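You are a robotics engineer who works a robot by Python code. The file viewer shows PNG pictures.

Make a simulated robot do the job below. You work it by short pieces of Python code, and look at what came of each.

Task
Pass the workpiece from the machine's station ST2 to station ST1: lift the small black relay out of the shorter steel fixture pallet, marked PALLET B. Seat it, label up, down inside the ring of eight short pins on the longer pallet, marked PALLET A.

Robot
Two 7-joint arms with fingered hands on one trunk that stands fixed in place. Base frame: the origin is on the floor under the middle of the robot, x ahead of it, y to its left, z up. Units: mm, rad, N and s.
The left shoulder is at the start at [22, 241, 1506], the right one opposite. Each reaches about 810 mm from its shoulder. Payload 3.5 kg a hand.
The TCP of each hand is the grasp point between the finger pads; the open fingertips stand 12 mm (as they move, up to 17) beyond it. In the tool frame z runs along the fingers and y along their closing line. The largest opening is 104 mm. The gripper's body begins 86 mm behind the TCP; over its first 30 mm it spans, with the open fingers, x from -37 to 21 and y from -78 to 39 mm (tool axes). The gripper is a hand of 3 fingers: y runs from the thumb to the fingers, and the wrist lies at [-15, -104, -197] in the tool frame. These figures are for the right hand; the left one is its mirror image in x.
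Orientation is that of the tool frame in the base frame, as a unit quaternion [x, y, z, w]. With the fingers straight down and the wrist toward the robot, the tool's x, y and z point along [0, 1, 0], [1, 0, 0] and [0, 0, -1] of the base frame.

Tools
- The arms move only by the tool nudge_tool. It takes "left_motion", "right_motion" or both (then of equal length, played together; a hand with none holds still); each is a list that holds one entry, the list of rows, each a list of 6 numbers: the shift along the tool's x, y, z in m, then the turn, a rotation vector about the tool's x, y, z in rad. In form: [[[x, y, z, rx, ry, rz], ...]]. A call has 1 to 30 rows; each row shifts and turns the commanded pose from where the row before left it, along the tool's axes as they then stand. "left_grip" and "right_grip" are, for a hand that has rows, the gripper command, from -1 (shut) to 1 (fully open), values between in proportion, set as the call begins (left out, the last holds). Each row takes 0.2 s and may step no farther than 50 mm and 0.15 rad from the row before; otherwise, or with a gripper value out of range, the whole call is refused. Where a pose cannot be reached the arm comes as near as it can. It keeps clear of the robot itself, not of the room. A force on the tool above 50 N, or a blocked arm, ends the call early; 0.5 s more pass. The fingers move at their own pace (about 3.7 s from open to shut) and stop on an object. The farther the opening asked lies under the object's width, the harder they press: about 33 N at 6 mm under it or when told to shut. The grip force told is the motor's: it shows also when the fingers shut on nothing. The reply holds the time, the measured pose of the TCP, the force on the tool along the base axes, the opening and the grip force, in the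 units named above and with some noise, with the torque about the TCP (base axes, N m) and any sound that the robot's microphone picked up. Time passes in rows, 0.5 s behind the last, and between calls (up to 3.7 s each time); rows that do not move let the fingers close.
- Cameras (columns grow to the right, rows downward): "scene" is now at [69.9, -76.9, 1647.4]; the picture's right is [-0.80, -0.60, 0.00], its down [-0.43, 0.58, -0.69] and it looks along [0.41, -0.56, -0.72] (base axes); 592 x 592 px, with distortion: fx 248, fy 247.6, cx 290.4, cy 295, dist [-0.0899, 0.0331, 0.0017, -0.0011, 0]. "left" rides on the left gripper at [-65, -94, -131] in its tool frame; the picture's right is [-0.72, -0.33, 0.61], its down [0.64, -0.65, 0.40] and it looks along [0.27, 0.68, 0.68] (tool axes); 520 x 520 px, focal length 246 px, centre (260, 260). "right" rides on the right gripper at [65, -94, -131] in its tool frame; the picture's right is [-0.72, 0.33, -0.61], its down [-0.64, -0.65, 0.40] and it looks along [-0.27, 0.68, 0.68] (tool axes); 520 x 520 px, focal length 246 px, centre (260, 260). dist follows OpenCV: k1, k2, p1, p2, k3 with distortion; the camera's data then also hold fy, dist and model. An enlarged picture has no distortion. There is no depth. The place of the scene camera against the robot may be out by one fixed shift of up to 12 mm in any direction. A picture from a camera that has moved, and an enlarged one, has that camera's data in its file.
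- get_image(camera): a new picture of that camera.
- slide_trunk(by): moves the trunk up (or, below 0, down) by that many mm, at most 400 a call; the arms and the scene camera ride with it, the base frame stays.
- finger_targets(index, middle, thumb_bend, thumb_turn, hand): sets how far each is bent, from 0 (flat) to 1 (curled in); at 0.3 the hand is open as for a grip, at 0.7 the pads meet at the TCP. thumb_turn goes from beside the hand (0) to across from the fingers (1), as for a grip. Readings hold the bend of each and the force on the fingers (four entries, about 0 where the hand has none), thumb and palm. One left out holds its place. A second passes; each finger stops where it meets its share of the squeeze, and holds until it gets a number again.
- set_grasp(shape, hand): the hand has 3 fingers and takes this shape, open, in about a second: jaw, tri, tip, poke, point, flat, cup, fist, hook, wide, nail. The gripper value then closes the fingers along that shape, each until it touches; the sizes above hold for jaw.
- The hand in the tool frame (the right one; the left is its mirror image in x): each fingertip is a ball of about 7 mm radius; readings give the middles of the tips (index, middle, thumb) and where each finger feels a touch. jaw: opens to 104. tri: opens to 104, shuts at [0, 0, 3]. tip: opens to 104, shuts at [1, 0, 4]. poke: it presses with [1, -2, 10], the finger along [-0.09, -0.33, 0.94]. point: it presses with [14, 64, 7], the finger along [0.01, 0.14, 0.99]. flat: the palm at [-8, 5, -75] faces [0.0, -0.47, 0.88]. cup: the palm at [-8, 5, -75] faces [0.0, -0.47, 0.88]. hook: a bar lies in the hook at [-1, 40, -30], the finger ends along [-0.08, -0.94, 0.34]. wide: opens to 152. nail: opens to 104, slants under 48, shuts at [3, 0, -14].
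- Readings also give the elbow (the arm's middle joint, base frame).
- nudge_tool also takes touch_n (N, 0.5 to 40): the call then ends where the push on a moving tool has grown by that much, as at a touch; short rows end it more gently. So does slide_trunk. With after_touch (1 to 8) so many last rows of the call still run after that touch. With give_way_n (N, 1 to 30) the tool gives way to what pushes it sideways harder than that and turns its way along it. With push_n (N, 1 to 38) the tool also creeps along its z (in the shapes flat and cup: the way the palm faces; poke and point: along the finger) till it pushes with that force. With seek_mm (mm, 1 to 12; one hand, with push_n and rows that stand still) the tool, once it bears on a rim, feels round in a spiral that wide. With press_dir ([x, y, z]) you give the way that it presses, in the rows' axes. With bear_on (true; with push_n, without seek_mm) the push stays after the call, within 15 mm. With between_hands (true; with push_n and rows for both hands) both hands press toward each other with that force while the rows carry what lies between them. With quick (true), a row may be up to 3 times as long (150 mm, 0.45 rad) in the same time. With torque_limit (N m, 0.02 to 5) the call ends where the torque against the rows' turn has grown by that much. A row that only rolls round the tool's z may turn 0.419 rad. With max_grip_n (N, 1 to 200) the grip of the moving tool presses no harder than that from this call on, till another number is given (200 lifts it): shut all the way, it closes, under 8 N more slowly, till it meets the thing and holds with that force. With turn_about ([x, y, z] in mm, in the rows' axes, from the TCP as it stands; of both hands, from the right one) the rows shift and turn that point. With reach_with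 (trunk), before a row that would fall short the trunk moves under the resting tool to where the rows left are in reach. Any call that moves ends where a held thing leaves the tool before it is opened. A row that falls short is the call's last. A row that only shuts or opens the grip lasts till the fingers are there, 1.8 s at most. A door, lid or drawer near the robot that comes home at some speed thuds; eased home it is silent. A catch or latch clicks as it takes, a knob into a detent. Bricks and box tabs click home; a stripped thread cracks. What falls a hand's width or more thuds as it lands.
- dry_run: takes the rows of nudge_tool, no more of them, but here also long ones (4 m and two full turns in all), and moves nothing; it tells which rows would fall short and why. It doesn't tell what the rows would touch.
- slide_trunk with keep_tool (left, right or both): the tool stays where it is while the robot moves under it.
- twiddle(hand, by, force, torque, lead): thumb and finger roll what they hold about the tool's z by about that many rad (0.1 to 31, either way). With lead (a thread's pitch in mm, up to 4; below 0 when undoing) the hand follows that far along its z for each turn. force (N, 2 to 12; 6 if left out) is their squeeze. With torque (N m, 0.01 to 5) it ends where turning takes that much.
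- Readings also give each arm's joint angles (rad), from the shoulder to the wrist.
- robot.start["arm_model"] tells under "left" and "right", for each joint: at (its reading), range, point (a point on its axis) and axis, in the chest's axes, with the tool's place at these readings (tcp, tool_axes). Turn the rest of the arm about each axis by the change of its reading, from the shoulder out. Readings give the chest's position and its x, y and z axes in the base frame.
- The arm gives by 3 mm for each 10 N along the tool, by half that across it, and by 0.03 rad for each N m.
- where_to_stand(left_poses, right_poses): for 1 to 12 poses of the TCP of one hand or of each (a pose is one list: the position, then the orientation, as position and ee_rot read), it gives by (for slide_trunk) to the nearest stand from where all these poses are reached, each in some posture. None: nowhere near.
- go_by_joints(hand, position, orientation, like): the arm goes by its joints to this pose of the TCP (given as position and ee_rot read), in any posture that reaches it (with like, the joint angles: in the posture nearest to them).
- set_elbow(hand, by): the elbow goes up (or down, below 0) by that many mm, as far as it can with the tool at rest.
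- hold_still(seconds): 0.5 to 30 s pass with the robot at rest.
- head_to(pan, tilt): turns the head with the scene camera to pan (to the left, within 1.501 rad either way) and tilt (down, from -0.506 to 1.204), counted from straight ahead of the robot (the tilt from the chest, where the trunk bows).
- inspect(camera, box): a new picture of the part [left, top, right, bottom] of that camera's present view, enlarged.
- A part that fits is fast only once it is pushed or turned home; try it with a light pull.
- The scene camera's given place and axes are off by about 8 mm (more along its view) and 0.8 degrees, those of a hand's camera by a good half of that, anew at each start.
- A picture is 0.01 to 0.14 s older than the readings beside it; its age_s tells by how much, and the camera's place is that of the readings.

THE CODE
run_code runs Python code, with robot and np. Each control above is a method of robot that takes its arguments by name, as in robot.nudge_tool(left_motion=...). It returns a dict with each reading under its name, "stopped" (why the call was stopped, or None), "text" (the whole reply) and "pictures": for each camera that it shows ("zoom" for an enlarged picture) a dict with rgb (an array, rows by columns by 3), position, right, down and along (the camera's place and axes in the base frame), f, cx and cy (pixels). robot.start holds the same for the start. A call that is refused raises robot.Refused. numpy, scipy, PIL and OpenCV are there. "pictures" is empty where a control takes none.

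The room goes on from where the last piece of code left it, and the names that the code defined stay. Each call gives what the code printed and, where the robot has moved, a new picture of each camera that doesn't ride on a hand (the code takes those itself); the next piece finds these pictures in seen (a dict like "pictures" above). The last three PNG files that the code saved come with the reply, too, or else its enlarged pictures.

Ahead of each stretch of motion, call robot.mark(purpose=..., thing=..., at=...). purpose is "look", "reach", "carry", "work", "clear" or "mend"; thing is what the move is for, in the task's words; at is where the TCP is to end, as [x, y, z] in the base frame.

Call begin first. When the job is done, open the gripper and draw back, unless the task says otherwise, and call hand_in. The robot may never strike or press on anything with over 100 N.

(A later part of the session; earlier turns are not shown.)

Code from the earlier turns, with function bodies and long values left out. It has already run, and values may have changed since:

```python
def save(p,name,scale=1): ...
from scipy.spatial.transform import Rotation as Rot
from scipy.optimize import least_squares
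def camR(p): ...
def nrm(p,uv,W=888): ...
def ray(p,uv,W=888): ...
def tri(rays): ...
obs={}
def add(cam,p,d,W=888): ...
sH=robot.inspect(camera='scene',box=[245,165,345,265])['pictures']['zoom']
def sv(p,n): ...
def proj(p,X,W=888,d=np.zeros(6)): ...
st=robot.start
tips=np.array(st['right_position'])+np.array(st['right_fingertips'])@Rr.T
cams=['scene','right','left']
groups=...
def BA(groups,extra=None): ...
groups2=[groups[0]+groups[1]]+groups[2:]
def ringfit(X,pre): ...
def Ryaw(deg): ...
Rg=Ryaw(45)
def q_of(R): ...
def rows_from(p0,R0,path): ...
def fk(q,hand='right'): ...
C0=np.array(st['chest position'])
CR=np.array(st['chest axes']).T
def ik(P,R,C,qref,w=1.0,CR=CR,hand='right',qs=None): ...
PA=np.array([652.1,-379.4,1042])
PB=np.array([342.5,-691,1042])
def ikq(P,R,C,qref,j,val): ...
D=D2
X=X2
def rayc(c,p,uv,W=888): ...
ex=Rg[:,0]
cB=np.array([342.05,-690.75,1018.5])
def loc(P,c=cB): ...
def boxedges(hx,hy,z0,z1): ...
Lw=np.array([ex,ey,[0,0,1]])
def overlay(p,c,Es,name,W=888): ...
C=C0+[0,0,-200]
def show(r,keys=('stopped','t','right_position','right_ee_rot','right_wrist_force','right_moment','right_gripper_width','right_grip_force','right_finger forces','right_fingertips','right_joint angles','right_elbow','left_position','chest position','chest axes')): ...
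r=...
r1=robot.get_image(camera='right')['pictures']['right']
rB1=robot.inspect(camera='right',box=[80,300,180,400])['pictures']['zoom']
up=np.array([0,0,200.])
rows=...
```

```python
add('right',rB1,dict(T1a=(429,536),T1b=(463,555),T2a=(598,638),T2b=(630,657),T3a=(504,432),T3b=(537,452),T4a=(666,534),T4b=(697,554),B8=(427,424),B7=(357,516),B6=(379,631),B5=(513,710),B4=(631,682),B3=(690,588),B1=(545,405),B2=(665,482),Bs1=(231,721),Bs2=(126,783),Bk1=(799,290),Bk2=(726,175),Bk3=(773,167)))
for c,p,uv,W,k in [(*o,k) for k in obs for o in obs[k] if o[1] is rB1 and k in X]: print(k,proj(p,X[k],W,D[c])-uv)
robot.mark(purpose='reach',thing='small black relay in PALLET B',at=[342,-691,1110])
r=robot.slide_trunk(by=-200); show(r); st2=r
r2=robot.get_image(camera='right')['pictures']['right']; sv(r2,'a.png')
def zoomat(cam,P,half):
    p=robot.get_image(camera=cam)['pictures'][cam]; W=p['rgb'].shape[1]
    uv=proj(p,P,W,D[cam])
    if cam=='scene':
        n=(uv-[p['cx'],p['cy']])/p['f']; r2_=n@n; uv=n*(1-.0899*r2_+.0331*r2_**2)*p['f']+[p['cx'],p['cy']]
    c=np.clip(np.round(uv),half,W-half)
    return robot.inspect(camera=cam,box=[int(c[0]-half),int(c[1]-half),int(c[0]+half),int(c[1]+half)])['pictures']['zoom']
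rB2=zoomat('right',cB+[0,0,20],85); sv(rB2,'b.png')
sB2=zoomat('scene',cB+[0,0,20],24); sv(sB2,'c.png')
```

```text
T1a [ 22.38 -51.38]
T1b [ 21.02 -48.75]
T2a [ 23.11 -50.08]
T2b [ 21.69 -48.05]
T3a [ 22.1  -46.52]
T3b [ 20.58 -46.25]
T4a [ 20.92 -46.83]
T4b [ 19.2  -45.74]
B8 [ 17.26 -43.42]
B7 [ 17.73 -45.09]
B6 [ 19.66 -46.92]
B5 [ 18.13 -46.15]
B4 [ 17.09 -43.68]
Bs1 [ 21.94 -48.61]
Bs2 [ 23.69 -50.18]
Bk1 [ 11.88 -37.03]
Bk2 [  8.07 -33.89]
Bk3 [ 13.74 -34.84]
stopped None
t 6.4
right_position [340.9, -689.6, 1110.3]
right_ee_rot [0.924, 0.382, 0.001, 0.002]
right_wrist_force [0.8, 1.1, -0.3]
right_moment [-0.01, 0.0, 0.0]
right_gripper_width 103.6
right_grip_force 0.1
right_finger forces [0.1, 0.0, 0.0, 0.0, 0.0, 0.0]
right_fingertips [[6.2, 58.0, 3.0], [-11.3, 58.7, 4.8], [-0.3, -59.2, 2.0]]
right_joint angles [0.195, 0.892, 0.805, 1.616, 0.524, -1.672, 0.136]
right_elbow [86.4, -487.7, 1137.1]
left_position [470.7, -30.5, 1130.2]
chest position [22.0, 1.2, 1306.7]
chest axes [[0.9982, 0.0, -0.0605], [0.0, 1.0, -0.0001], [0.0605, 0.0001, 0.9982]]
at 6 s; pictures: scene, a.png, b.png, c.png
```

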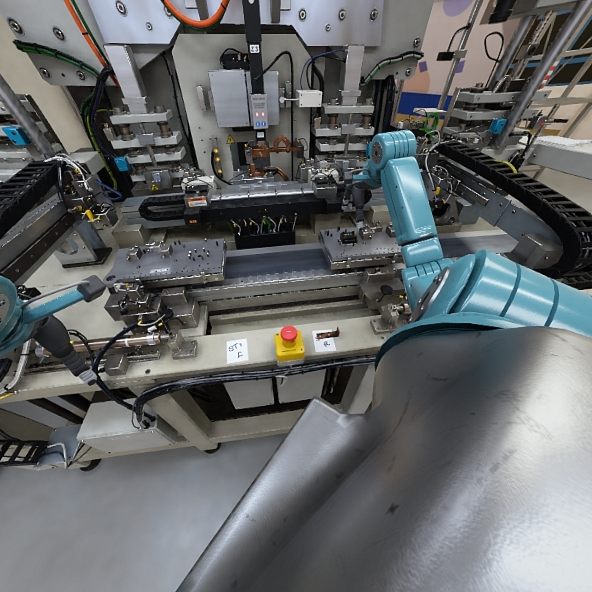

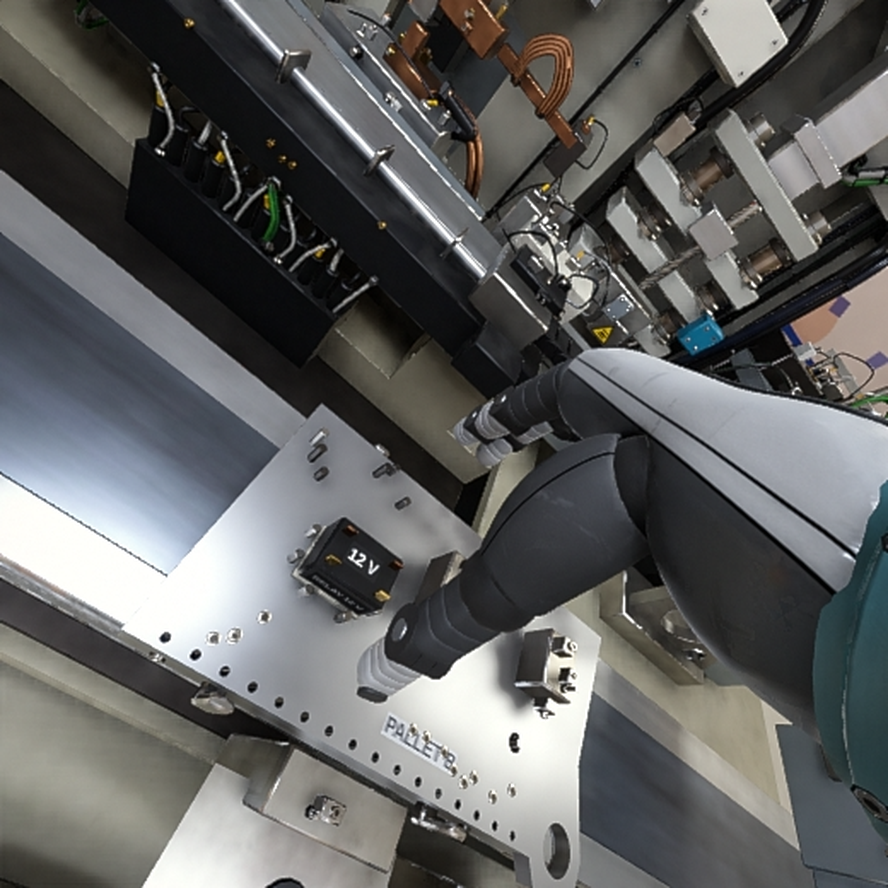

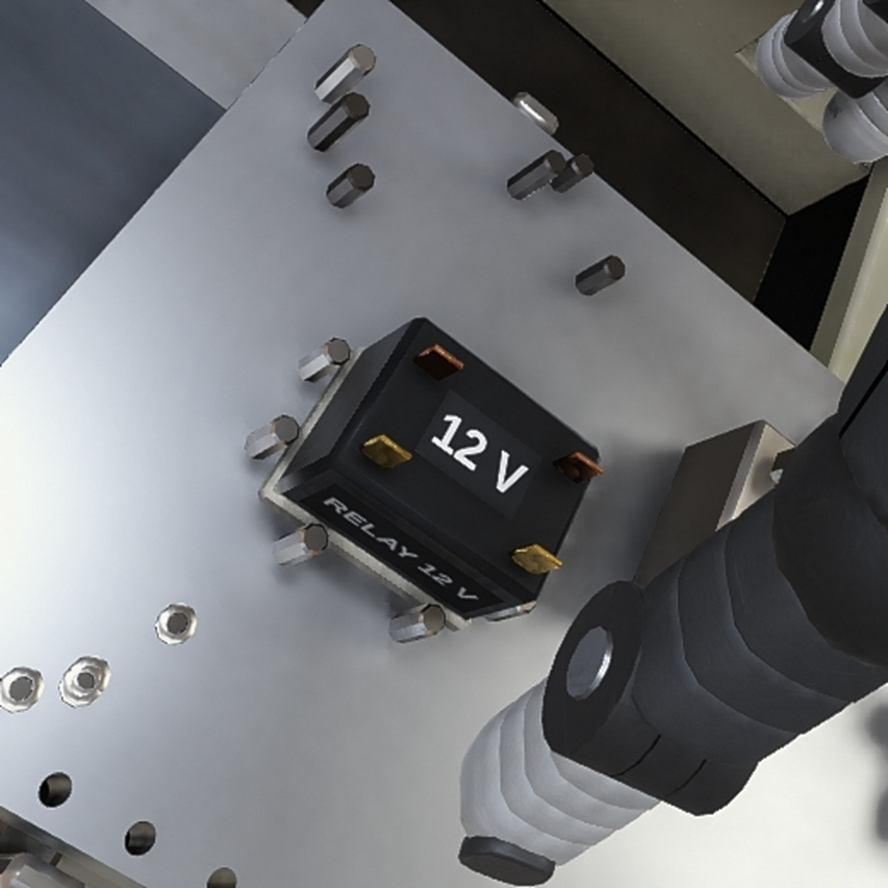

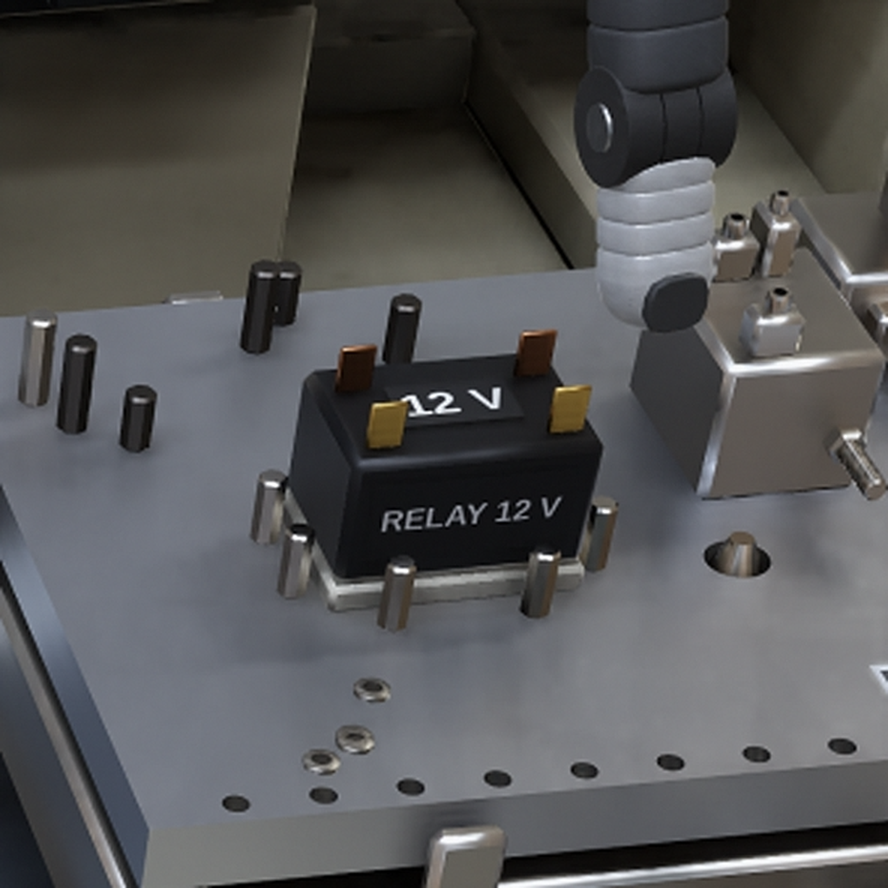

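```python
add('right',rB2,dict(T1a=(383,433),T1b=(412,455),T2a=(532,544),T2b=(562,566),T3a=(436,344),T3b=(463,365),T4a=(577,452),T4b=(604,472),B8=(337,350),B7=(286,429),B6=(315,538),B5=(432,618),Bs1=(176,623),Bs2=(86,680),Bk1=(615,267),Bk2=(555,163),Bk3=(584,165)))
add('scene',sB2,dict(T1a=(371,404),T1b=(407,401),T2a=(557,388),T2b=(593,385),T3a=(341,347),T3b=(376,345),T4a=(521,332),T4b=(556,330),B8=(271,477),B7=(298,530),B6=(402,563),B5=(545,552),B4=(605,503),Bs1=(372,688),Bs2=(355,738),Bk1=(406,300),Bk2=(263,267),Bk3=(287,266)))
D,X,s=BA(groups); print(s.cost,len(s.fun))
for c in cams: print(c,D[c][:3],np.degrees(D[c][3:]))
print(ringfit(X,'A'),ringfit(X,'B'),X['Ah'],sep='\n')
T=np.array([X[k] for k in groups[-1]]); print(T.mean(0)); d=T[0]-T[3]+T[4]-T[7]; print(np.degrees(np.arctan2(d[1],d[0])))
print(proj(sH,tips,888,D['scene']))
def resid():
    out={}
    for k in X:
        for c,p,uv,W in obs[k]: out.setdefault(id(p),[]).append(proj(p,X[k],W,D[c])-uv)
    names={id(v):k for k,v in globals().items() if isinstance(v,dict) and 'rgb' in v and len(k)>1}
    for i,e in out.items(): print(names.get(i),np.mean(e,0),np.std(e,0))
resid()
sA2=zoomat('scene',PA+[0,0,-15],24); sv(sA2,'a.png')
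lA2=zoomat('left',PA+[0,0,-15],80); sv(lA2,'b.png')
```

```text
64.5936813985075 456
scene [ 0.49 -1.06  6.65] [ 0.45 -0.51  0.35]
right [-6.86  0.59 -7.53] [0.24 0.7  0.07]
left [-1.12  1.01 -2.85] [ 0.2  -0.07  0.31]
(array([ 644.42, -375.38]), np.float64(44.84334923320876), array([11.94, 19.45, 25.37,  7.97]), np.float64(1041.1803049614937))
(array([ 339.19, -680.73]), np.float64(44.81731642309743), array([12.02, 19.45, 25.57,  7.99]), np.float64(1038.6596572209514))
[ 644.77 -375.5  1028.99]
[ 337.75 -679.35 1062.86]
44.75590718331484
[[171.67 673.9 ]
 [212.46 649.69]
 [547.74 814.56]]
zA2 [0.05 0.03] [0.41 0.45]
lA [0.02 0.05] [0.27 0.45]
rA [ 0.05 -0.08] [0.45 0.5 ]
zB2 [0.08 0.06] [0.68 0.85]
rB [-0.04  0.03] [1.01 0.57]
rB1 [ 0.17 -0.15] [0.62 1.  ]
rB2 [-0.14  0.06] [1.01 0.7 ]
sB2 [-0.07 -0.07] [0.91 0.51]
sL [-0.09 -0.16] [0.57 0.53]
rL [-0.35  0.51] [0.41 0.85]
lL [-0.12 -0.18] [0.26 0.37]
sE [-0.27 -0.03] [0.44 0.32]
rE [0.01 0.24] [0.25 0.36]
at 6 s; pictures: a.png, b.png
```

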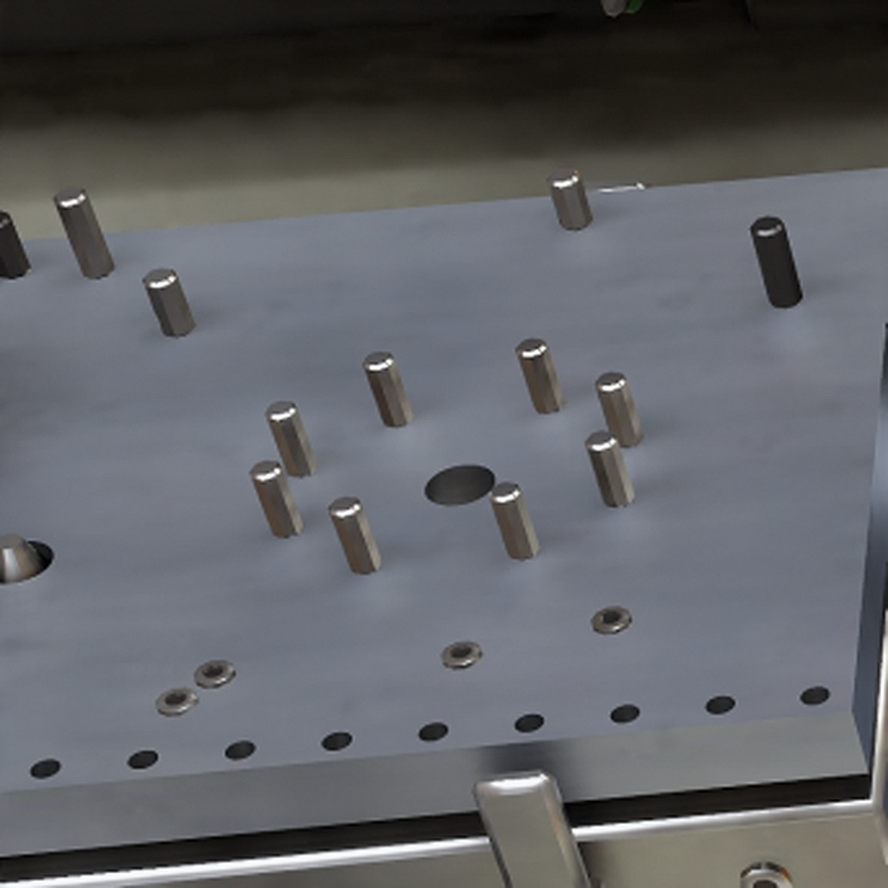

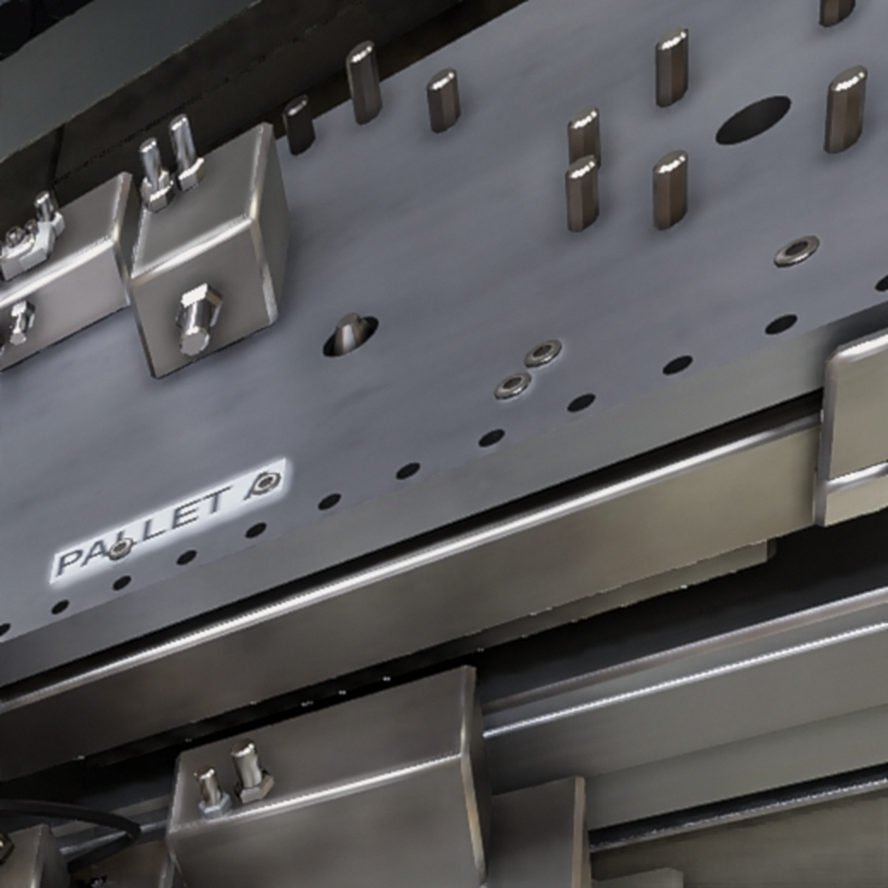

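```python
add('scene',sA2,dict(A1=(378,358),A2=(531,345),A3=(610,379),A4=(600,437),A5=(505,489),A6=(344,503),A7=(264,467),A8=(281,408),Ah=(460,485),As1=(611,618),As2=(461,653),As3=(215,672),As4=(176,700),Ak=(766,222),Ap=(159,275),Ao1=(815,695),Ao2=(720,705),Ao3=(625,713),Ao4=(529,723),Ao5=(433,732),Ao6=(337,741)))
add('left',lA2,dict(A1=(673,38),A5=(849,77),A6=(671,160),A7=(582,163),A8=(584,116),Ah=(753,120),As2=(796,249),As3=(543,351),As4=(513,384),Ap=(443,77),Ao4=(781,325),Ao5=(678,365),Ao6=(581,402)))
D,X,s=BA(groups); print(s.cost,len(s.fun))
def rep(D,X):
    for c in cams: print(c,D[c][:3],np.degrees(D[c][3:]))
    print(ringfit(X,'A'),ringfit(X,'B'),X['Ah'],sep='\n')
    T=np.array([X[k] for k in groups[-1]]); print(T.mean(0)); d=T[0]-T[3]+T[4]-T[7]; print(np.degrees(np.arctan2(d[1],d[0])))
rep(D,X);resid()
def pose(r): return np.array(r['right_position'],float),Rot.from_quat(r['right_ee_rot']).as_matrix()
def tipsw(r):
    p,R=pose(r); return p+np.array(r['right_fingertips'])@R.T
def balls(p,c,Ps,rad=7):
    o=np.array(p['position']);E=[]
    for P in Ps:
        d=(P-o)/np.linalg.norm(P-o); a=np.cross(d,[0,0,1]);a/=np.linalg.norm(a);b=np.cross(d,a)
        t=np.linspace(0,2*np.pi,25); Q=P+rad*(np.outer(np.cos(t),a)+np.outer(np.sin(t),b)); E+=list(zip(Q[:-1],Q[1:]))
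    return np.array(E)
rF=robot.inspect(camera='right',box=[170,220,370,420])['pictures']['zoom']
overlay(rF,'right',[(balls(rF,'right',tipsw(st2)),(255,0,0))],'a.png')
sF=zoomat('scene',pose(st2)[0]+[0,0,-20],45)
overlay(sF,'scene',[(balls(sF,'scene',tipsw(st2)),(255,0,0))],'b.png')
print(proj(rF,tipsw(st2)),proj(rF,tipsw(st2),888,D['right']))
```

```text
741.1183151200348 524
scene [-0.98  3.53  6.84] [ 0.64 -0.42  0.37]
right [-8.15  1.43 -5.62] [0.19 0.75 0.13]
left [-0.92 -3.54 -3.39] [-0.33 -0.2   0.57]
(array([ 646.99, -376.24]), np.float64(44.90642495785721), array([12.02, 19.58, 25.51,  8.04]), np.float64(1036.5152362123747))
(array([ 339.2 , -681.34]), np.float64(44.728957121480825), array([12.04, 19.47, 25.61,  8.01]), np.float64(1035.92359373198))
[ 647.45 -376.46 1024.08]
[ 337.75 -679.91 1060.21]
44.65802062819654
zA2 [-0.08 -0.04] [1.03 0.77]
lA [0.14 0.46] [0.44 0.63]
rA [ 0.22 -0.11] [0.57 0.71]
sA2 [0.09 0.2 ] [0.94 1.4 ]
lA2 [20.7  -6.64] [40.08 13.25]
zB2 [ 0.27 -0.12] [0.76 0.87]
rB [-0.14  0.02] [0.89 0.54]
rB1 [ 0.17 -0.16] [0.72 1.04]
rB2 [-0.15  0.06] [1.01 0.77]
sB2 [-0.27  0.01] [1.1 0.5]
sL [-0.41  0.11] [0.87 0.5 ]
rL [-1.01  0.88] [0.52 0.76]
lL [ 0.02 -1.41] [0.42 0.95]
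sE [-0.25 -0.04] [0.44 0.31]
rE [-0.    0.23] [0.25 0.38]
[[444.08 141.92]
 [501.83 201.05]
 [193.97 791.43]] [[469.73 139.1 ]
 [524.86 196.72]
 [254.18 760.59]]
at 6 s; pictures: a.png, b.png
```

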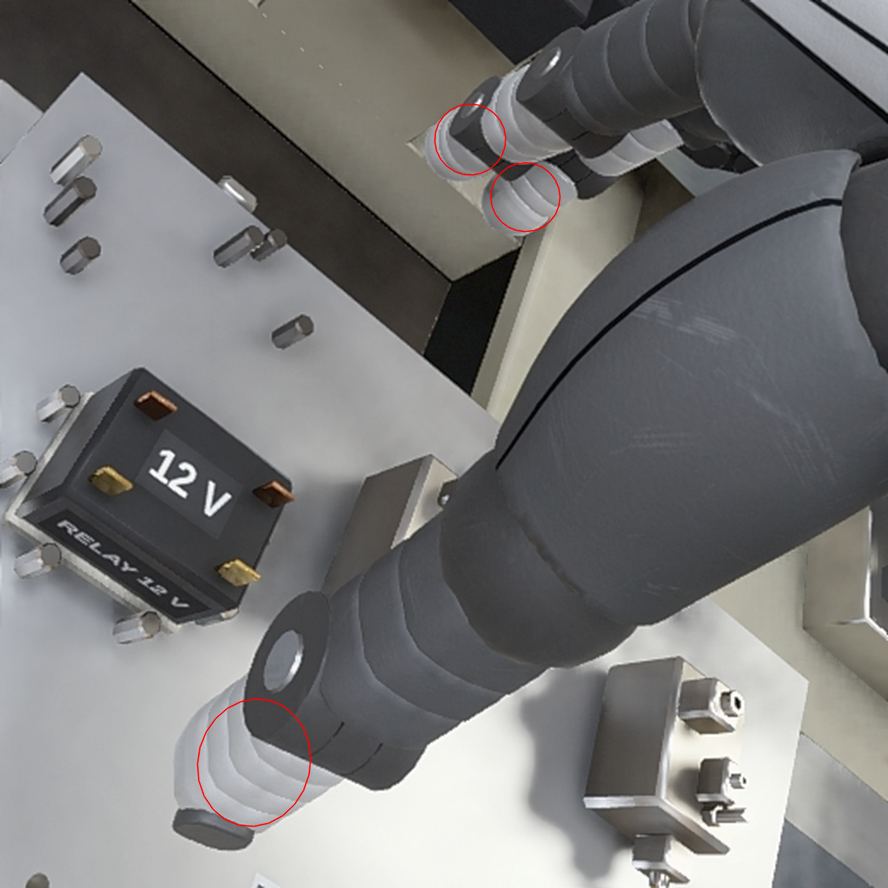

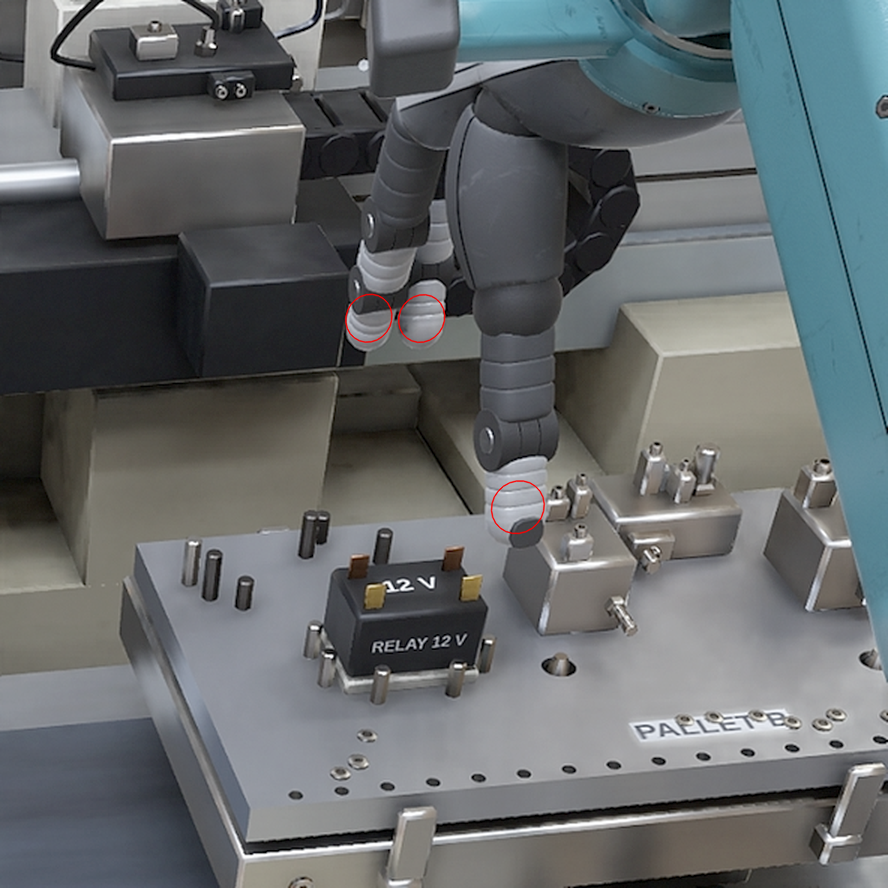

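```python
for k in ('Ao4','Ao5','Ao6'): obs[k]=[o for o in obs[k] if o[1] is not lA2]
anch=[]
for P,uv in zip(tipsw(st2),[(461,146),(518,202),(232,775)]): anch.append(('right',rF,uv,P,5))
for P,uv in zip(tipsw(st2),[(367,326),(421,325),(514,518)]): anch.append(('scene',sF,uv,P,3))
for P,uv in zip(tipsw(st),[(171,676),(211,653),(543,817)]): anch.append(('scene',sH,uv,P,3))
from scipy.sparse import lil_matrix
def skey(c,p): return (c,)+tuple(np.round(np.array(p['position'])/1).astype(int))
def BA2(groups,sp=.5,sr=.0012):
    keys=[k for k in obs if len(obs[k])>1]; ki={k:i for i,k in enumerate(keys)}
    X0=np.array([X[k] if k in X else tri([rayc(c,p,uv,W) for c,p,uv,W in obs[k]])[0] for k in keys])
    pics={}
    for k in keys:
        for c,p,uv,W in obs[k]: pics.setdefault(id(p),[c,p,[],[]]); pics[id(p)][2].append(ki[k]); pics[id(p)][3].append(uv)
    sk=sorted({skey(c,p) for c,p,_,_ in pics.values()}|{skey(a[0],a[1]) for a in anch}); n=18+6*len(sk)
    def unpack(x): return dict(zip(cams,x[:18].reshape(3,6))),dict(zip(sk,x[18:n].reshape(-1,6))),x[n:].reshape(-1,3)
    def res(x):
        D,S,XX=unpack(x); r=[]
        for c,p,ii,uv in pics.values(): r.append(((proj(p,XX[ii],888,D[c]+S[skey(c,p)])-uv)/1.0).ravel())
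        for c,p,uv,P,sg in anch: r.append((proj(p,P,888,D[c]+(S[skey(c,p)] if c=='scene' else 0))-uv)/sg)
        r.append(D['scene']/np.array([6,6,9,.009,.009,.009]))
        for c in cams[1:]: r.append(D[c]/np.array([3.5,3.5,5,.006,.006,.006]))
        for v in S.values(): r.append(v/np.array([sp]*3+[sr]*3))
        for g in groups:
            z=XX[[ki[k] for k in g],2]; r.append((z-z.mean())/.2)
        return np.concatenate(r)
    s=least_squares(res,np.r_[np.concatenate([D[c] for c in cams]),np.zeros(n-18),X0.ravel()],x_scale='jac',loss='soft_l1',f_scale=3)
    Dn,S,XX=unpack(s.x); return Dn,dict(zip(keys,XX)),S,s
for g in (groups,groups2):
    D,X,S,s=BA2(g); print(s.cost,len(s.fun)); rep(D,X)
    for k,v in S.items(): print(k,v[:3],np.degrees(v[3:]))
    print(np.array([proj(p,P,888,D[c])-uv for c,p,uv,P,sg in anch]).T)
```

```text
87.43218657010112 578
scene [ 1.35 -1.74  6.22] [ 0.4  -0.53  0.25]
right [-4.39 -0.75 -6.74] [ 0.11  0.42 -0.01]
left [-0.74 -0.41 -3.5 ] [ 0.04 -0.06  0.25]
(array([ 644.78, -376.03]), np.float64(44.95991336660641), array([11.97, 19.47, 25.4 ,  8.01]), np.float64(1039.929886010546))
(array([ 339.63, -682.76]), np.float64(44.958967214956395), array([12.08, 19.55, 25.69,  8.03]), np.float64(1037.740535686452))
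[ 644.91 -376.03 1027.99]
[ 338.29 -681.55 1061.85]
44.89736216401584
('left', np.int64(378), np.int64(-95), np.int64(1460)) [0.13 0.19 0.27] [-0.04 -0.01  0.06]
('left', np.int64(378), np.int64(-93), np.int64(1261)) [-0.15 -0.2  -0.3 ] [ 0.04  0.01 -0.05]
('right', np.int64(265), np.int64(-374), np.int64(1460)) [-0.    0.34  0.07] [-0.03  0.03 -0.  ]
('right', np.int64(321), np.int64(-578), np.int64(1241)) [-0.26  0.21 -0.16] [ 0.01 -0.02 -0.01]
('right', np.int64(321), np.int64(-578), np.int64(1440)) [ 0.86 -0.59 -0.19] [0.03 0.04 0.  ]
('scene', np.int64(70), np.int64(-77), np.int64(1647)) [-0.1  -0.17  0.25] [ 0.01  0.01 -0.02]
('scene', np.int64(95), np.int64(-77), np.int64(1448)) [ 0.11  0.16 -0.23] [-0.   -0.02  0.03]
[[-4.11 -5.77 -1.45  0.57 -0.5   1.19 -0.84  0.02  2.45]
 [ 2.89  4.06 -4.49 -0.75  0.55 -0.89 -1.31 -2.5  -0.85]]
91.65125454659282 578
scene [ 0.8  -1.47  5.99] [ 0.4  -0.45  0.13]
right [-4.4  -0.64 -6.34] [ 0.09  0.42 -0.07]
left [-0.41 -0.09 -2.42] [-0.02 -0.    0.22]
(array([ 645.68, -376.57]), np.float64(45.023985747692386), array([12.  , 19.53, 25.46,  8.03]), np.float64(1037.8816035764692))
(array([ 339.4 , -683.04]), np.float64(44.99146713123069), array([12.08, 19.53, 25.68,  8.02]), np.float64(1037.829524382892))
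[ 645.76 -376.56 1025.96]
[ 338.09 -681.81 1061.94]
44.92273423067648
('left', np.int64(378), np.int64(-95), np.int64(1460)) [0.03 0.13 0.28] [-0.03 -0.02  0.05]
('left', np.int64(378), np.int64(-93), np.int64(1261)) [-0.04 -0.13 -0.3 ] [ 0.03  0.02 -0.04]
('right', np.int64(265), np.int64(-374), np.int64(1460)) [-0.05  0.5   0.18] [-0.05  0.02  0.  ]
('right', np.int64(321), np.int64(-578), np.int64(1241)) [-0.1   0.19 -0.28] [ 0.01 -0.01 -0.02]
('right', np.int64(321), np.int64(-578), np.int64(1440)) [ 0.83 -0.65 -0.16] [0.04 0.04 0.  ]
('scene', np.int64(70), np.int64(-77), np.int64(1647)) [-0.13 -0.26  0.19] [ 0.01 -0.01 -0.01]
('scene', np.int64(95), np.int64(-77), np.int64(1448)) [ 0.14  0.25 -0.17] [-0.   -0.    0.01]
[[-3.99 -5.63 -2.51  0.72 -0.41  0.97 -0.56  0.3   2.48]
 [ 1.91  3.25 -4.37 -0.09  1.35 -0.06 -2.78 -3.84 -1.53]]
at 6 s; pictures: none, as the robot has not moved
```

```python
def lin(r,P1,R1,n,ease=True,tail=0):
    p0,R0=pose(r); rv=Rot.from_matrix(R0.T@R1).as_rotvec()
    ts=np.linspace(0,1,n+1)[1:]
    if ease: ts=.5-.5*np.cos(np.pi*ts)
    return rows_from(p0,R0,[(p0+(np.array(P1)-p0)*t,R0@Rot.from_rotvec(rv*t).as_matrix()) for t in ts])+[[0.]*6]*tail
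cB=np.array([338.1,-681.8,1025.9])
G=cB+2*ex+[0,0,31.5]
robot.mark(purpose='reach',thing='small black relay in PALLET B',at=[float(a) for a in G])
r=robot.nudge_tool(right_motion=[lin(st2,G,Rg,10)],right_grip=-0.06); show(r); st3=r; print(G)
rB3=zoomat('right',cB+[0,0,20],85); sB3=zoomat('scene',cB+[0,0,25],24)
def relayE(c,L=Lw): return [(c+boxedges(20.3,14,6,29)@L,(0,255,0))]
overlay(rB3,'right',relayE(cB)+[(balls(rB3,'right',tipsw(r)),(255,0,0))],'a.png')
overlay(sB3,'scene',relayE(cB)+[(balls(sB3,'scene',tipsw(r)),(255,0,0))],'b.png')
```

```text
stopped None
t 8.8
right_position [340.6, -681.7, 1058.8]
right_ee_rot [0.924, 0.381, -0.002, -0.003]
right_wrist_force [-1.3, -0.5, -0.5]
right_moment [0.01, -0.04, 0.0]
right_gripper_width 47.1
right_grip_force 0.1
right_finger forces [0.0, 0.0, 0.0, 0.1, 0.1, 0.1]
right_fingertips [[6.6, 31.1, 4.0], [-11.3, 30.7, 4.2], [-1.3, -32.8, 2.5]]
right_joint angles [0.124, 0.782, 0.815, 1.637, 0.48, -1.58, 0.129]
right_elbow [73.6, -470.7, 1109.1]
left_position [472.4, -28.8, 1129.3]
chest position [22.5, 1.1, 1306.5]
chest axes [[0.9981, 0.0, -0.061], [0.0, 1.0, 0.0], [0.061, 0.0, 0.9981]]
[ 339.51 -680.39 1057.4 ]
at 9 s; pictures: scene, a.png, b.png
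```

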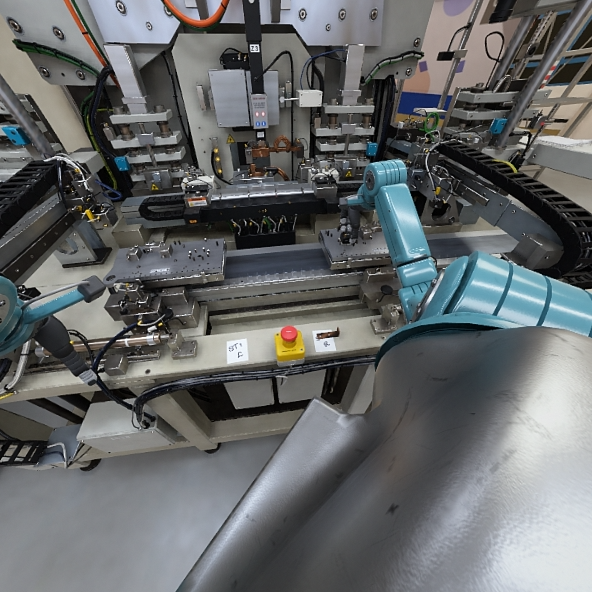

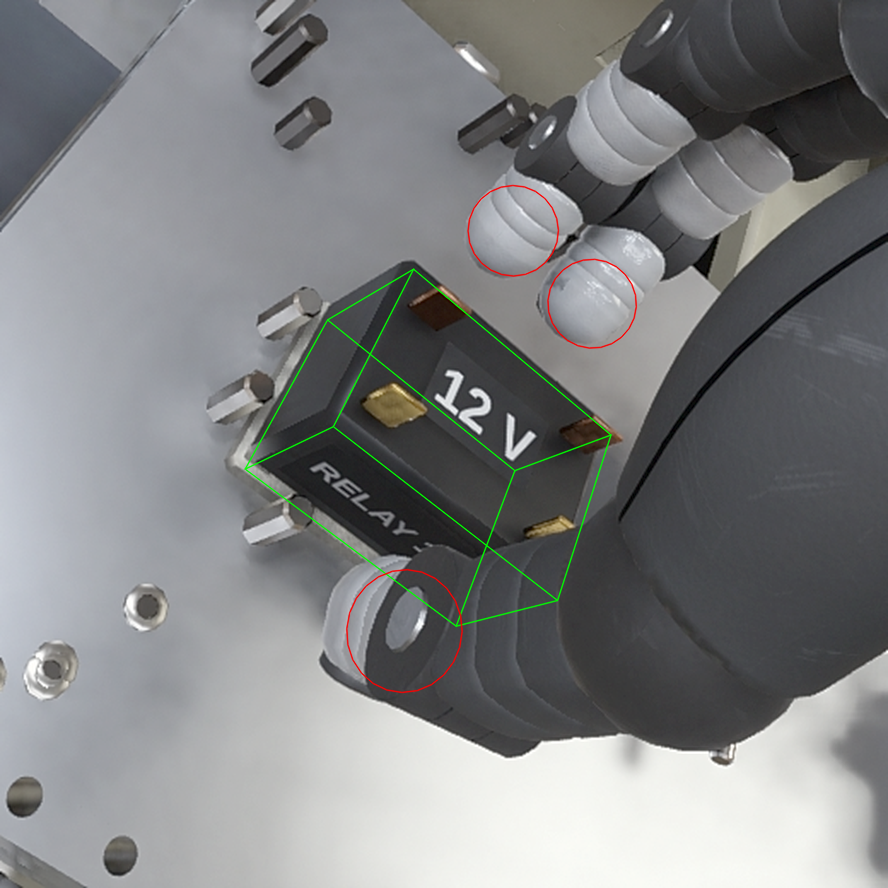

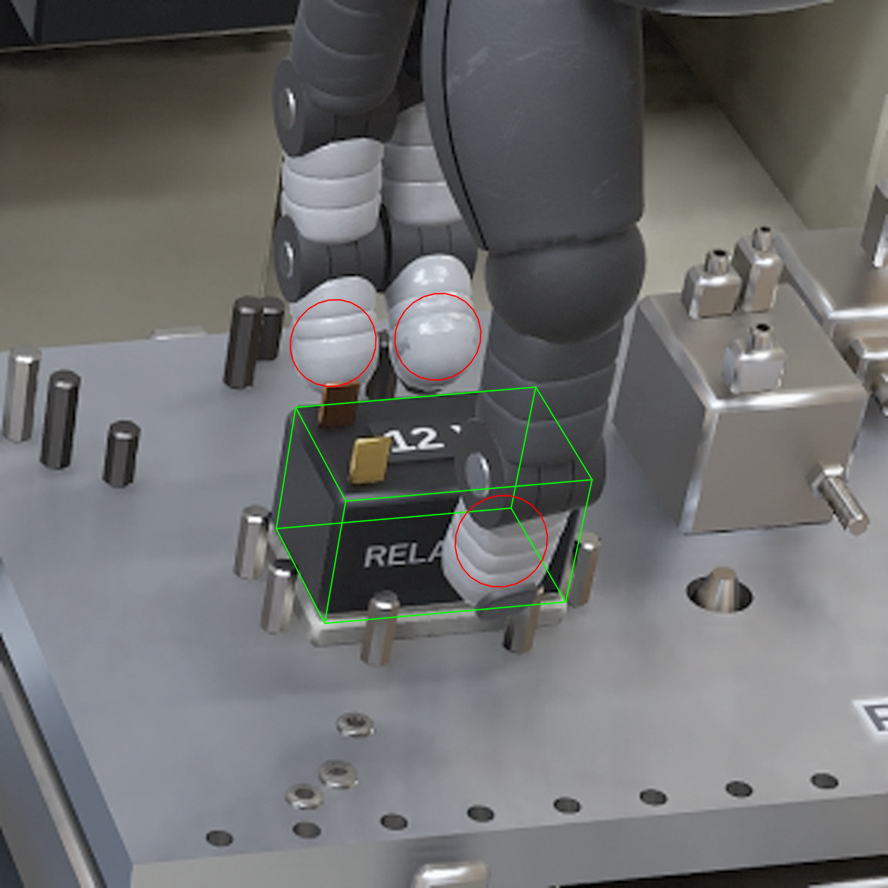

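```python
G2=np.array([340.5,-681.1,1051.6])
robot.mark(purpose='reach',thing='small black relay in PALLET B',at=[float(a) for a in G2])
r=robot.nudge_tool(right_motion=[lin(st3,G2,Rg,1,tail=6)],right_grip=-1,max_grip_n=16); print(r['text']); st4=r
rB4=zoomat('right',cB+[0,0,20],85); sB4=zoomat('scene',cB+[0,0,25],24)
sv(rB4,'a.png');sv(sB4,'b.png')
```

```text
t: 10.4
left_position: [472.6, -28.9, 1129.2]
left_ee_rot: [0.707, 0.708, 0.0, 0.0]
left_wrist_force: [-0.1, 0.2, 0.1]
left_mean force: [-0.03, -0.12, 0.11]
left_moment: [-0.04, 0.0, 0.0]
left_gripper_width: 103.5
left_grip_force: 0.0
left_shape: jaw
left_bend: [0.3, 0.3, 0.3, 0.97]
left_finger forces: [0.0, 0.1, 0.0, 0.1, 0.0, 0.0]
left_fingertips: [[-7.1, 58.6, 2.4], [11.2, 59.0, 4.4], [0.4, -58.9, 1.6]]
left_joint angles: [1.087, -0.038, -0.922, 1.761, 0.309, -2.009, 1.025]
left_elbow: [307.7, 205.4, 1167.7]
right_position: [341.0, -682.8, 1050.5]
right_ee_rot: [0.923, 0.386, 0.001, 0.003]
right_wrist_force: [2.0, -2.7, 1.1]
right_mean force: [0.79, -0.97, 0.78]
right_moment: [-0.04, -0.01, 0.05]
right_gripper_width: 26.7
right_grip_force: 15.8
right_shape: jaw
right_bend: [0.6, 0.58, 0.6, 1.0]
right_finger forces: [9.5, 6.1, 0.2, 0.1, 12.8, 0.1]
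right_fingertips: [[5.3, 20.5, 3.9], [-10.6, 22.2, 4.1], [0.1, -19.1, 2.9]]
right_touch: [[5.6, 15.9, 4.4], [-13.1, 21.3, 11.6], [-0.3, -13.5, 2.5]]
right_joint angles: [0.112, 0.764, 0.82, 1.637, 0.478, -1.552, 0.115]
right_elbow: [75.8, -464.6, 1105.6]
right joints allow a turn about the tool's z of: [2.269, -1.571]
trunk travel left (down, up): [-400.0, 354.0]
chest position: [22.5, 0.6, 1307.4]
chest axes: [[0.9981, 0.0, -0.0612], [0.0, 1.0, 0.0001], [0.0612, -0.0001, 0.9981]]
head pan, tilt: [-0.93, 0.805]
at 10 s; pictures: scene, a.png, b.png
```

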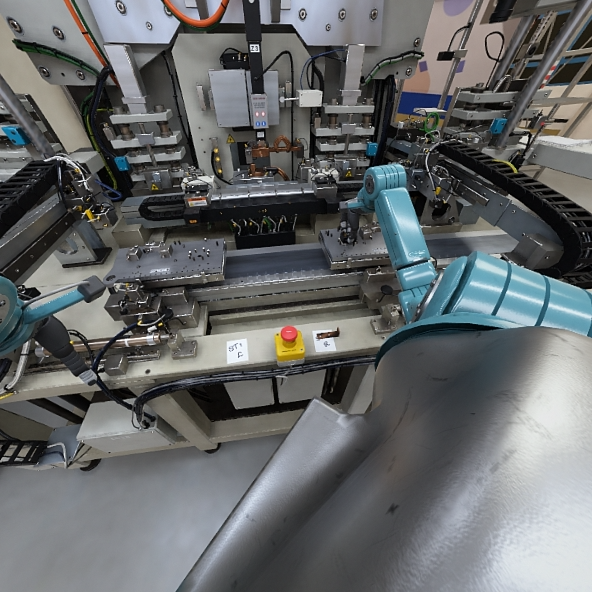

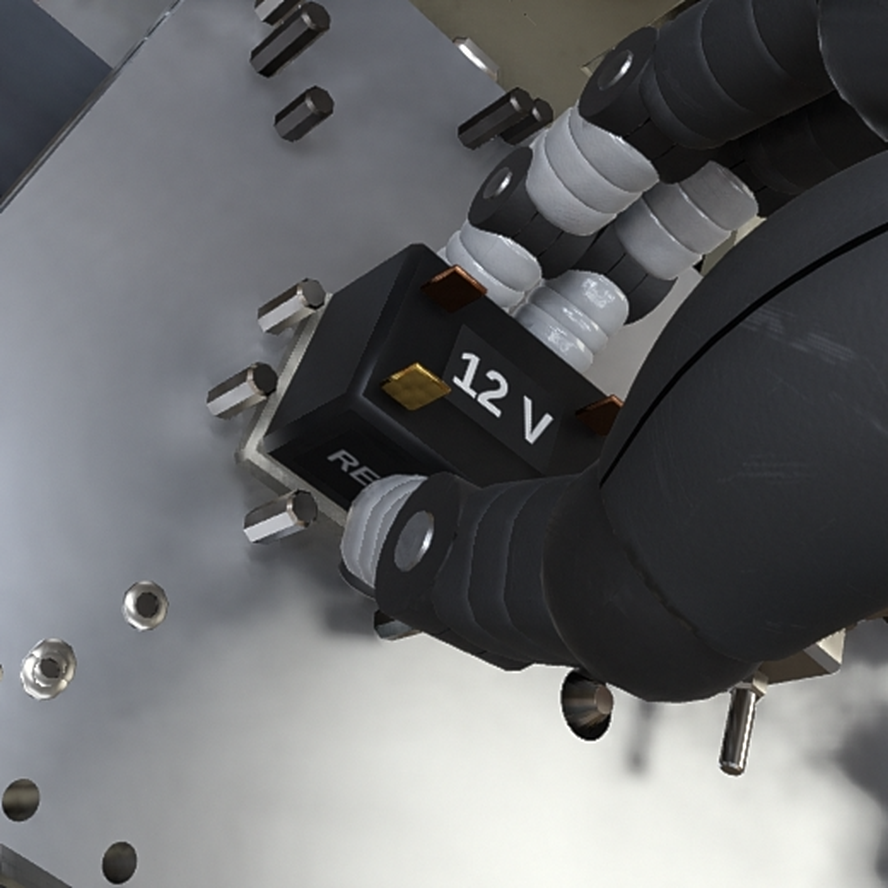

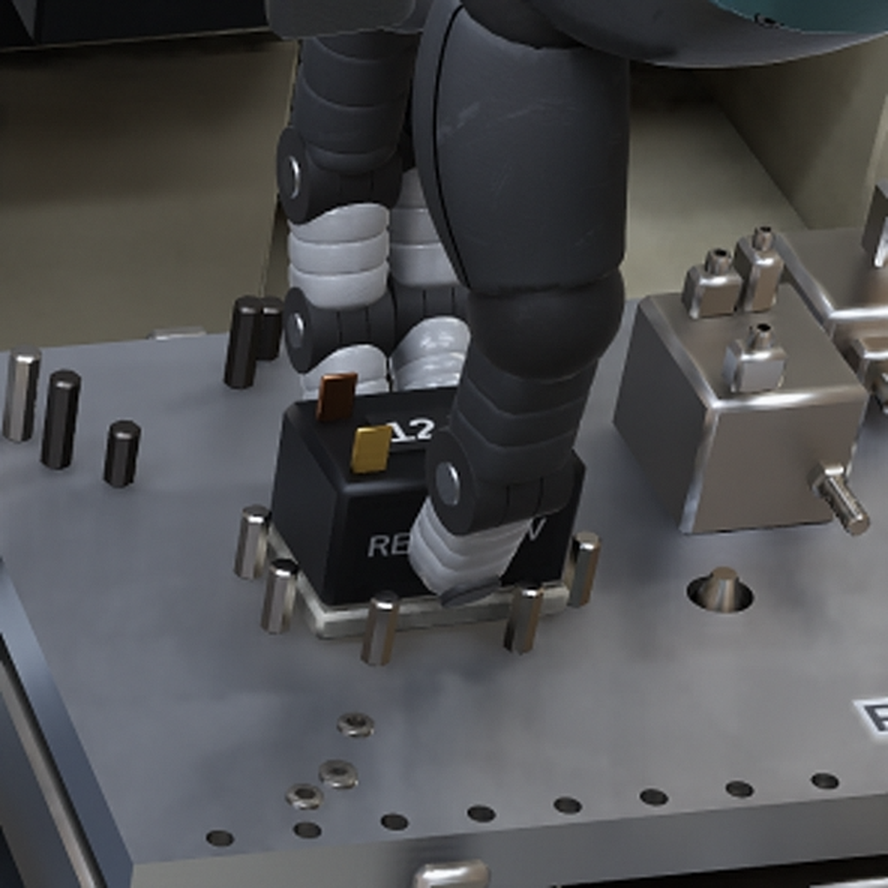

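```python
robot.mark(purpose='carry',thing='small black relay out of PALLET B',at=[341,-682,1086])
rows=[[0,0,-d/1000,0,0,0] for d in (3,5,8,10,10)]
r=robot.nudge_tool(right_motion=[rows]); show(r); print(r.get('right_touch')); st5=r
P=pose(r)[0]
rB5=zoomat('right',P+[0,0,-8],60); sB5=zoomat('scene',P+[0,0,-18],24)
sv(rB5,'a.png');sv(sB5,'b.png')
```

```text
stopped None
t 11.8
right_position [341.4, -682.1, 1086.5]
right_ee_rot [0.923, 0.386, 0.0, 0.003]
right_wrist_force [-0.4, 0.5, -0.7]
right_moment [-0.02, -0.02, -0.02]
right_gripper_width 26.3
right_grip_force 15.7
right_finger forces [9.6, 4.1, 0.0, 0.1, 13.7, 0.0]
right_fingertips [[5.3, 20.5, 3.9], [-10.9, 20.6, 3.0], [0.1, -19.1, 3.2]]
right_joint angles [0.152, 0.827, 0.817, 1.655, 0.504, -1.639, 0.133]
right_elbow [78.5, -475.5, 1118.3]
left_position [472.5, -28.9, 1129.2]
chest position [22.3, 0.6, 1307.4]
chest axes [[0.9981, 0.0, -0.0611], [0.0, 1.0, 0.0001], [0.0611, -0.0001, 0.9981]]
[[6.0, 14.9, 4.6], [-10.4, 15.4, 2.5], [-0.3, -15.2, 2.7]]
at 12 s; pictures: scene, a.png, b.png
```

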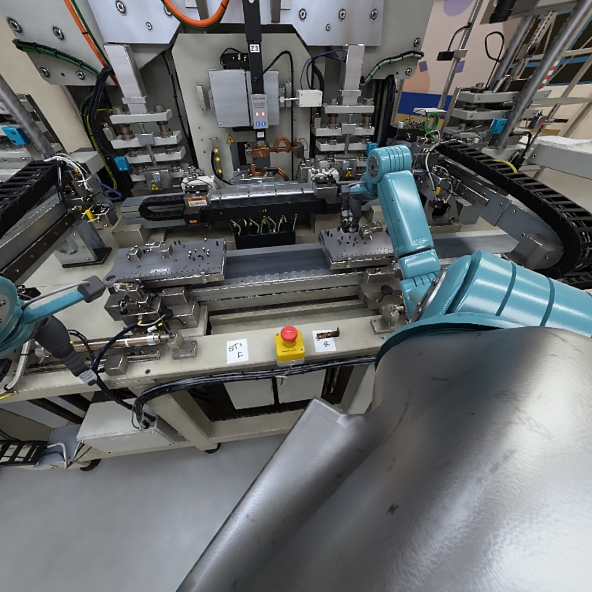

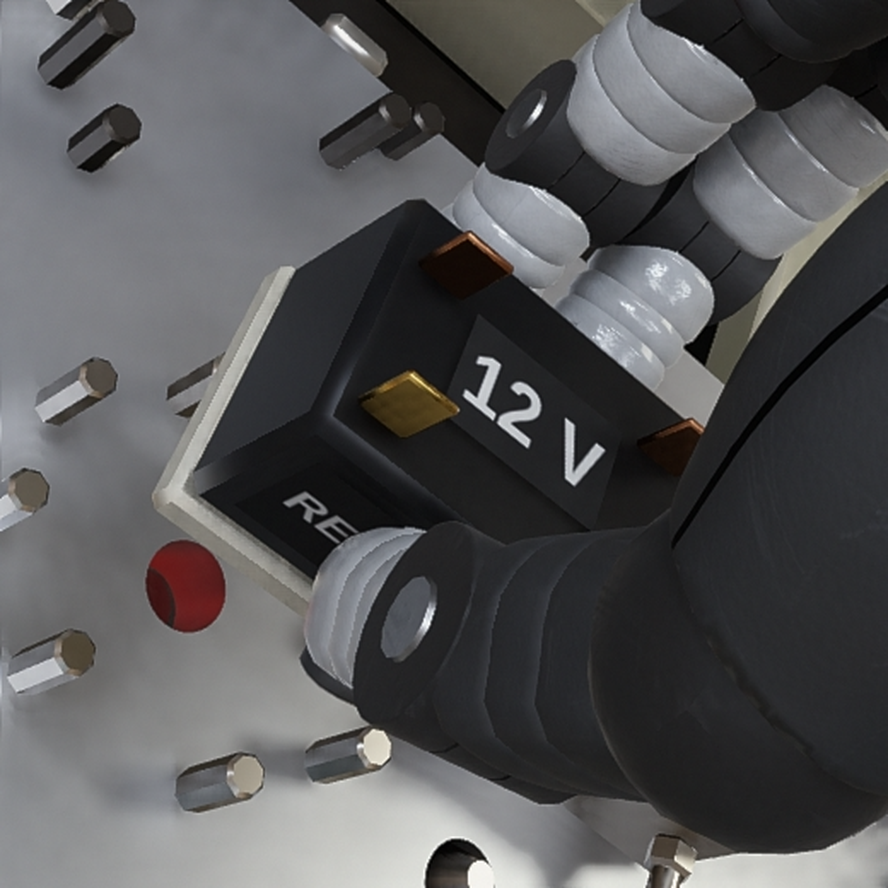

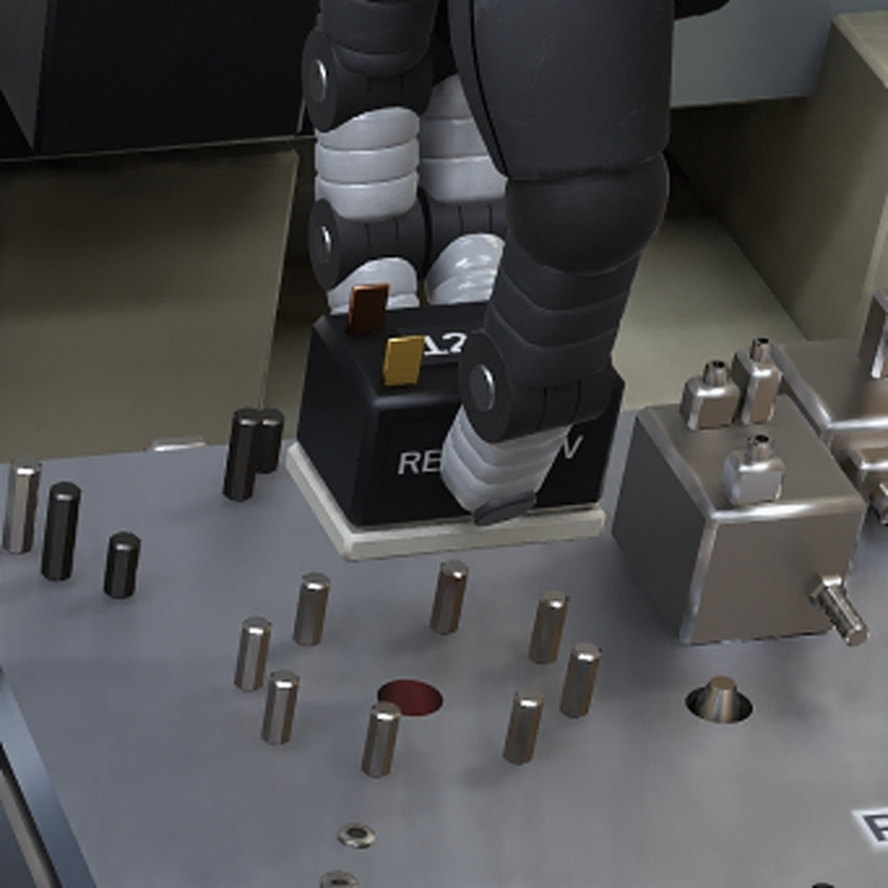

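```python
add('right',rB3,dict(T1a=(392,383),T1b=(427,409),T3a=(440,287),T3b=(471,312),T4a=(592,417),T4b=(622,440),T2a=(558,516),B8=(306,301),B7=(258,385),Bs1=(147,607),Bs2=(51,669),Bk2=(516,107)))
add('right',rB5,dict(B1=(99,377),B8=(29,489),B6=(76,652),B5=(246,775),B4=(374,748),Bk2=(395,111),Bk3=(430,118)))
for k in ('B1','B8','B7','B6','B5','B4','Bk1','Bk2','Bk3'): print(k,proj(rB5,X[k],888,D['right']))
```

```text
Traceback (most recent call last):
  File "code24", line 4, in <module>
    for k in ('B1','B8','B7','B6','B5','B4','Bk1','Bk2','Bk3'): print(k,proj(rB5,X[k],888,D['right']))
                                                                                 ~^^^
KeyError: 'B1'
at 12 s; pictures: none, as the robot has not moved
```

```python
cBr=np.r_[ringfit(X,'B')[0],1025.9]
PINS={1:(12,19.5),2:(-12,19.5),3:(-25.5,8),4:(-25.5,-8),5:(-12,-19.5),6:(12,-19.5),7:(25.5,-8),8:(25.5,8)}
def pinsw(c): return {i:c+np.array([*v,12])@Lw for i,v in PINS.items()}
for i,P in pinsw(cBr).items(): print(i,proj(rB5,P,888,D['right']),proj(sB5,P,888,D['scene']))
```

```text
1 [238.23 368.25] [315.92 578.4 ]
2 [382.63 484.36] [454.16 566.51]
3 [428.8  624.11] [553.69 596.97]
4 [381.03 741.31] [585.29 649.96]
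5 [253.23 767.73] [528.42 696.2 ]
6 [ 84.42 644.9 ] [385.17 708.95]
7 [ 38.98 484.16] [284.1  676.49]
8 [107.98 372.89] [256.86 622.75]
at 12 s; pictures: none, as the robot has not moved
```

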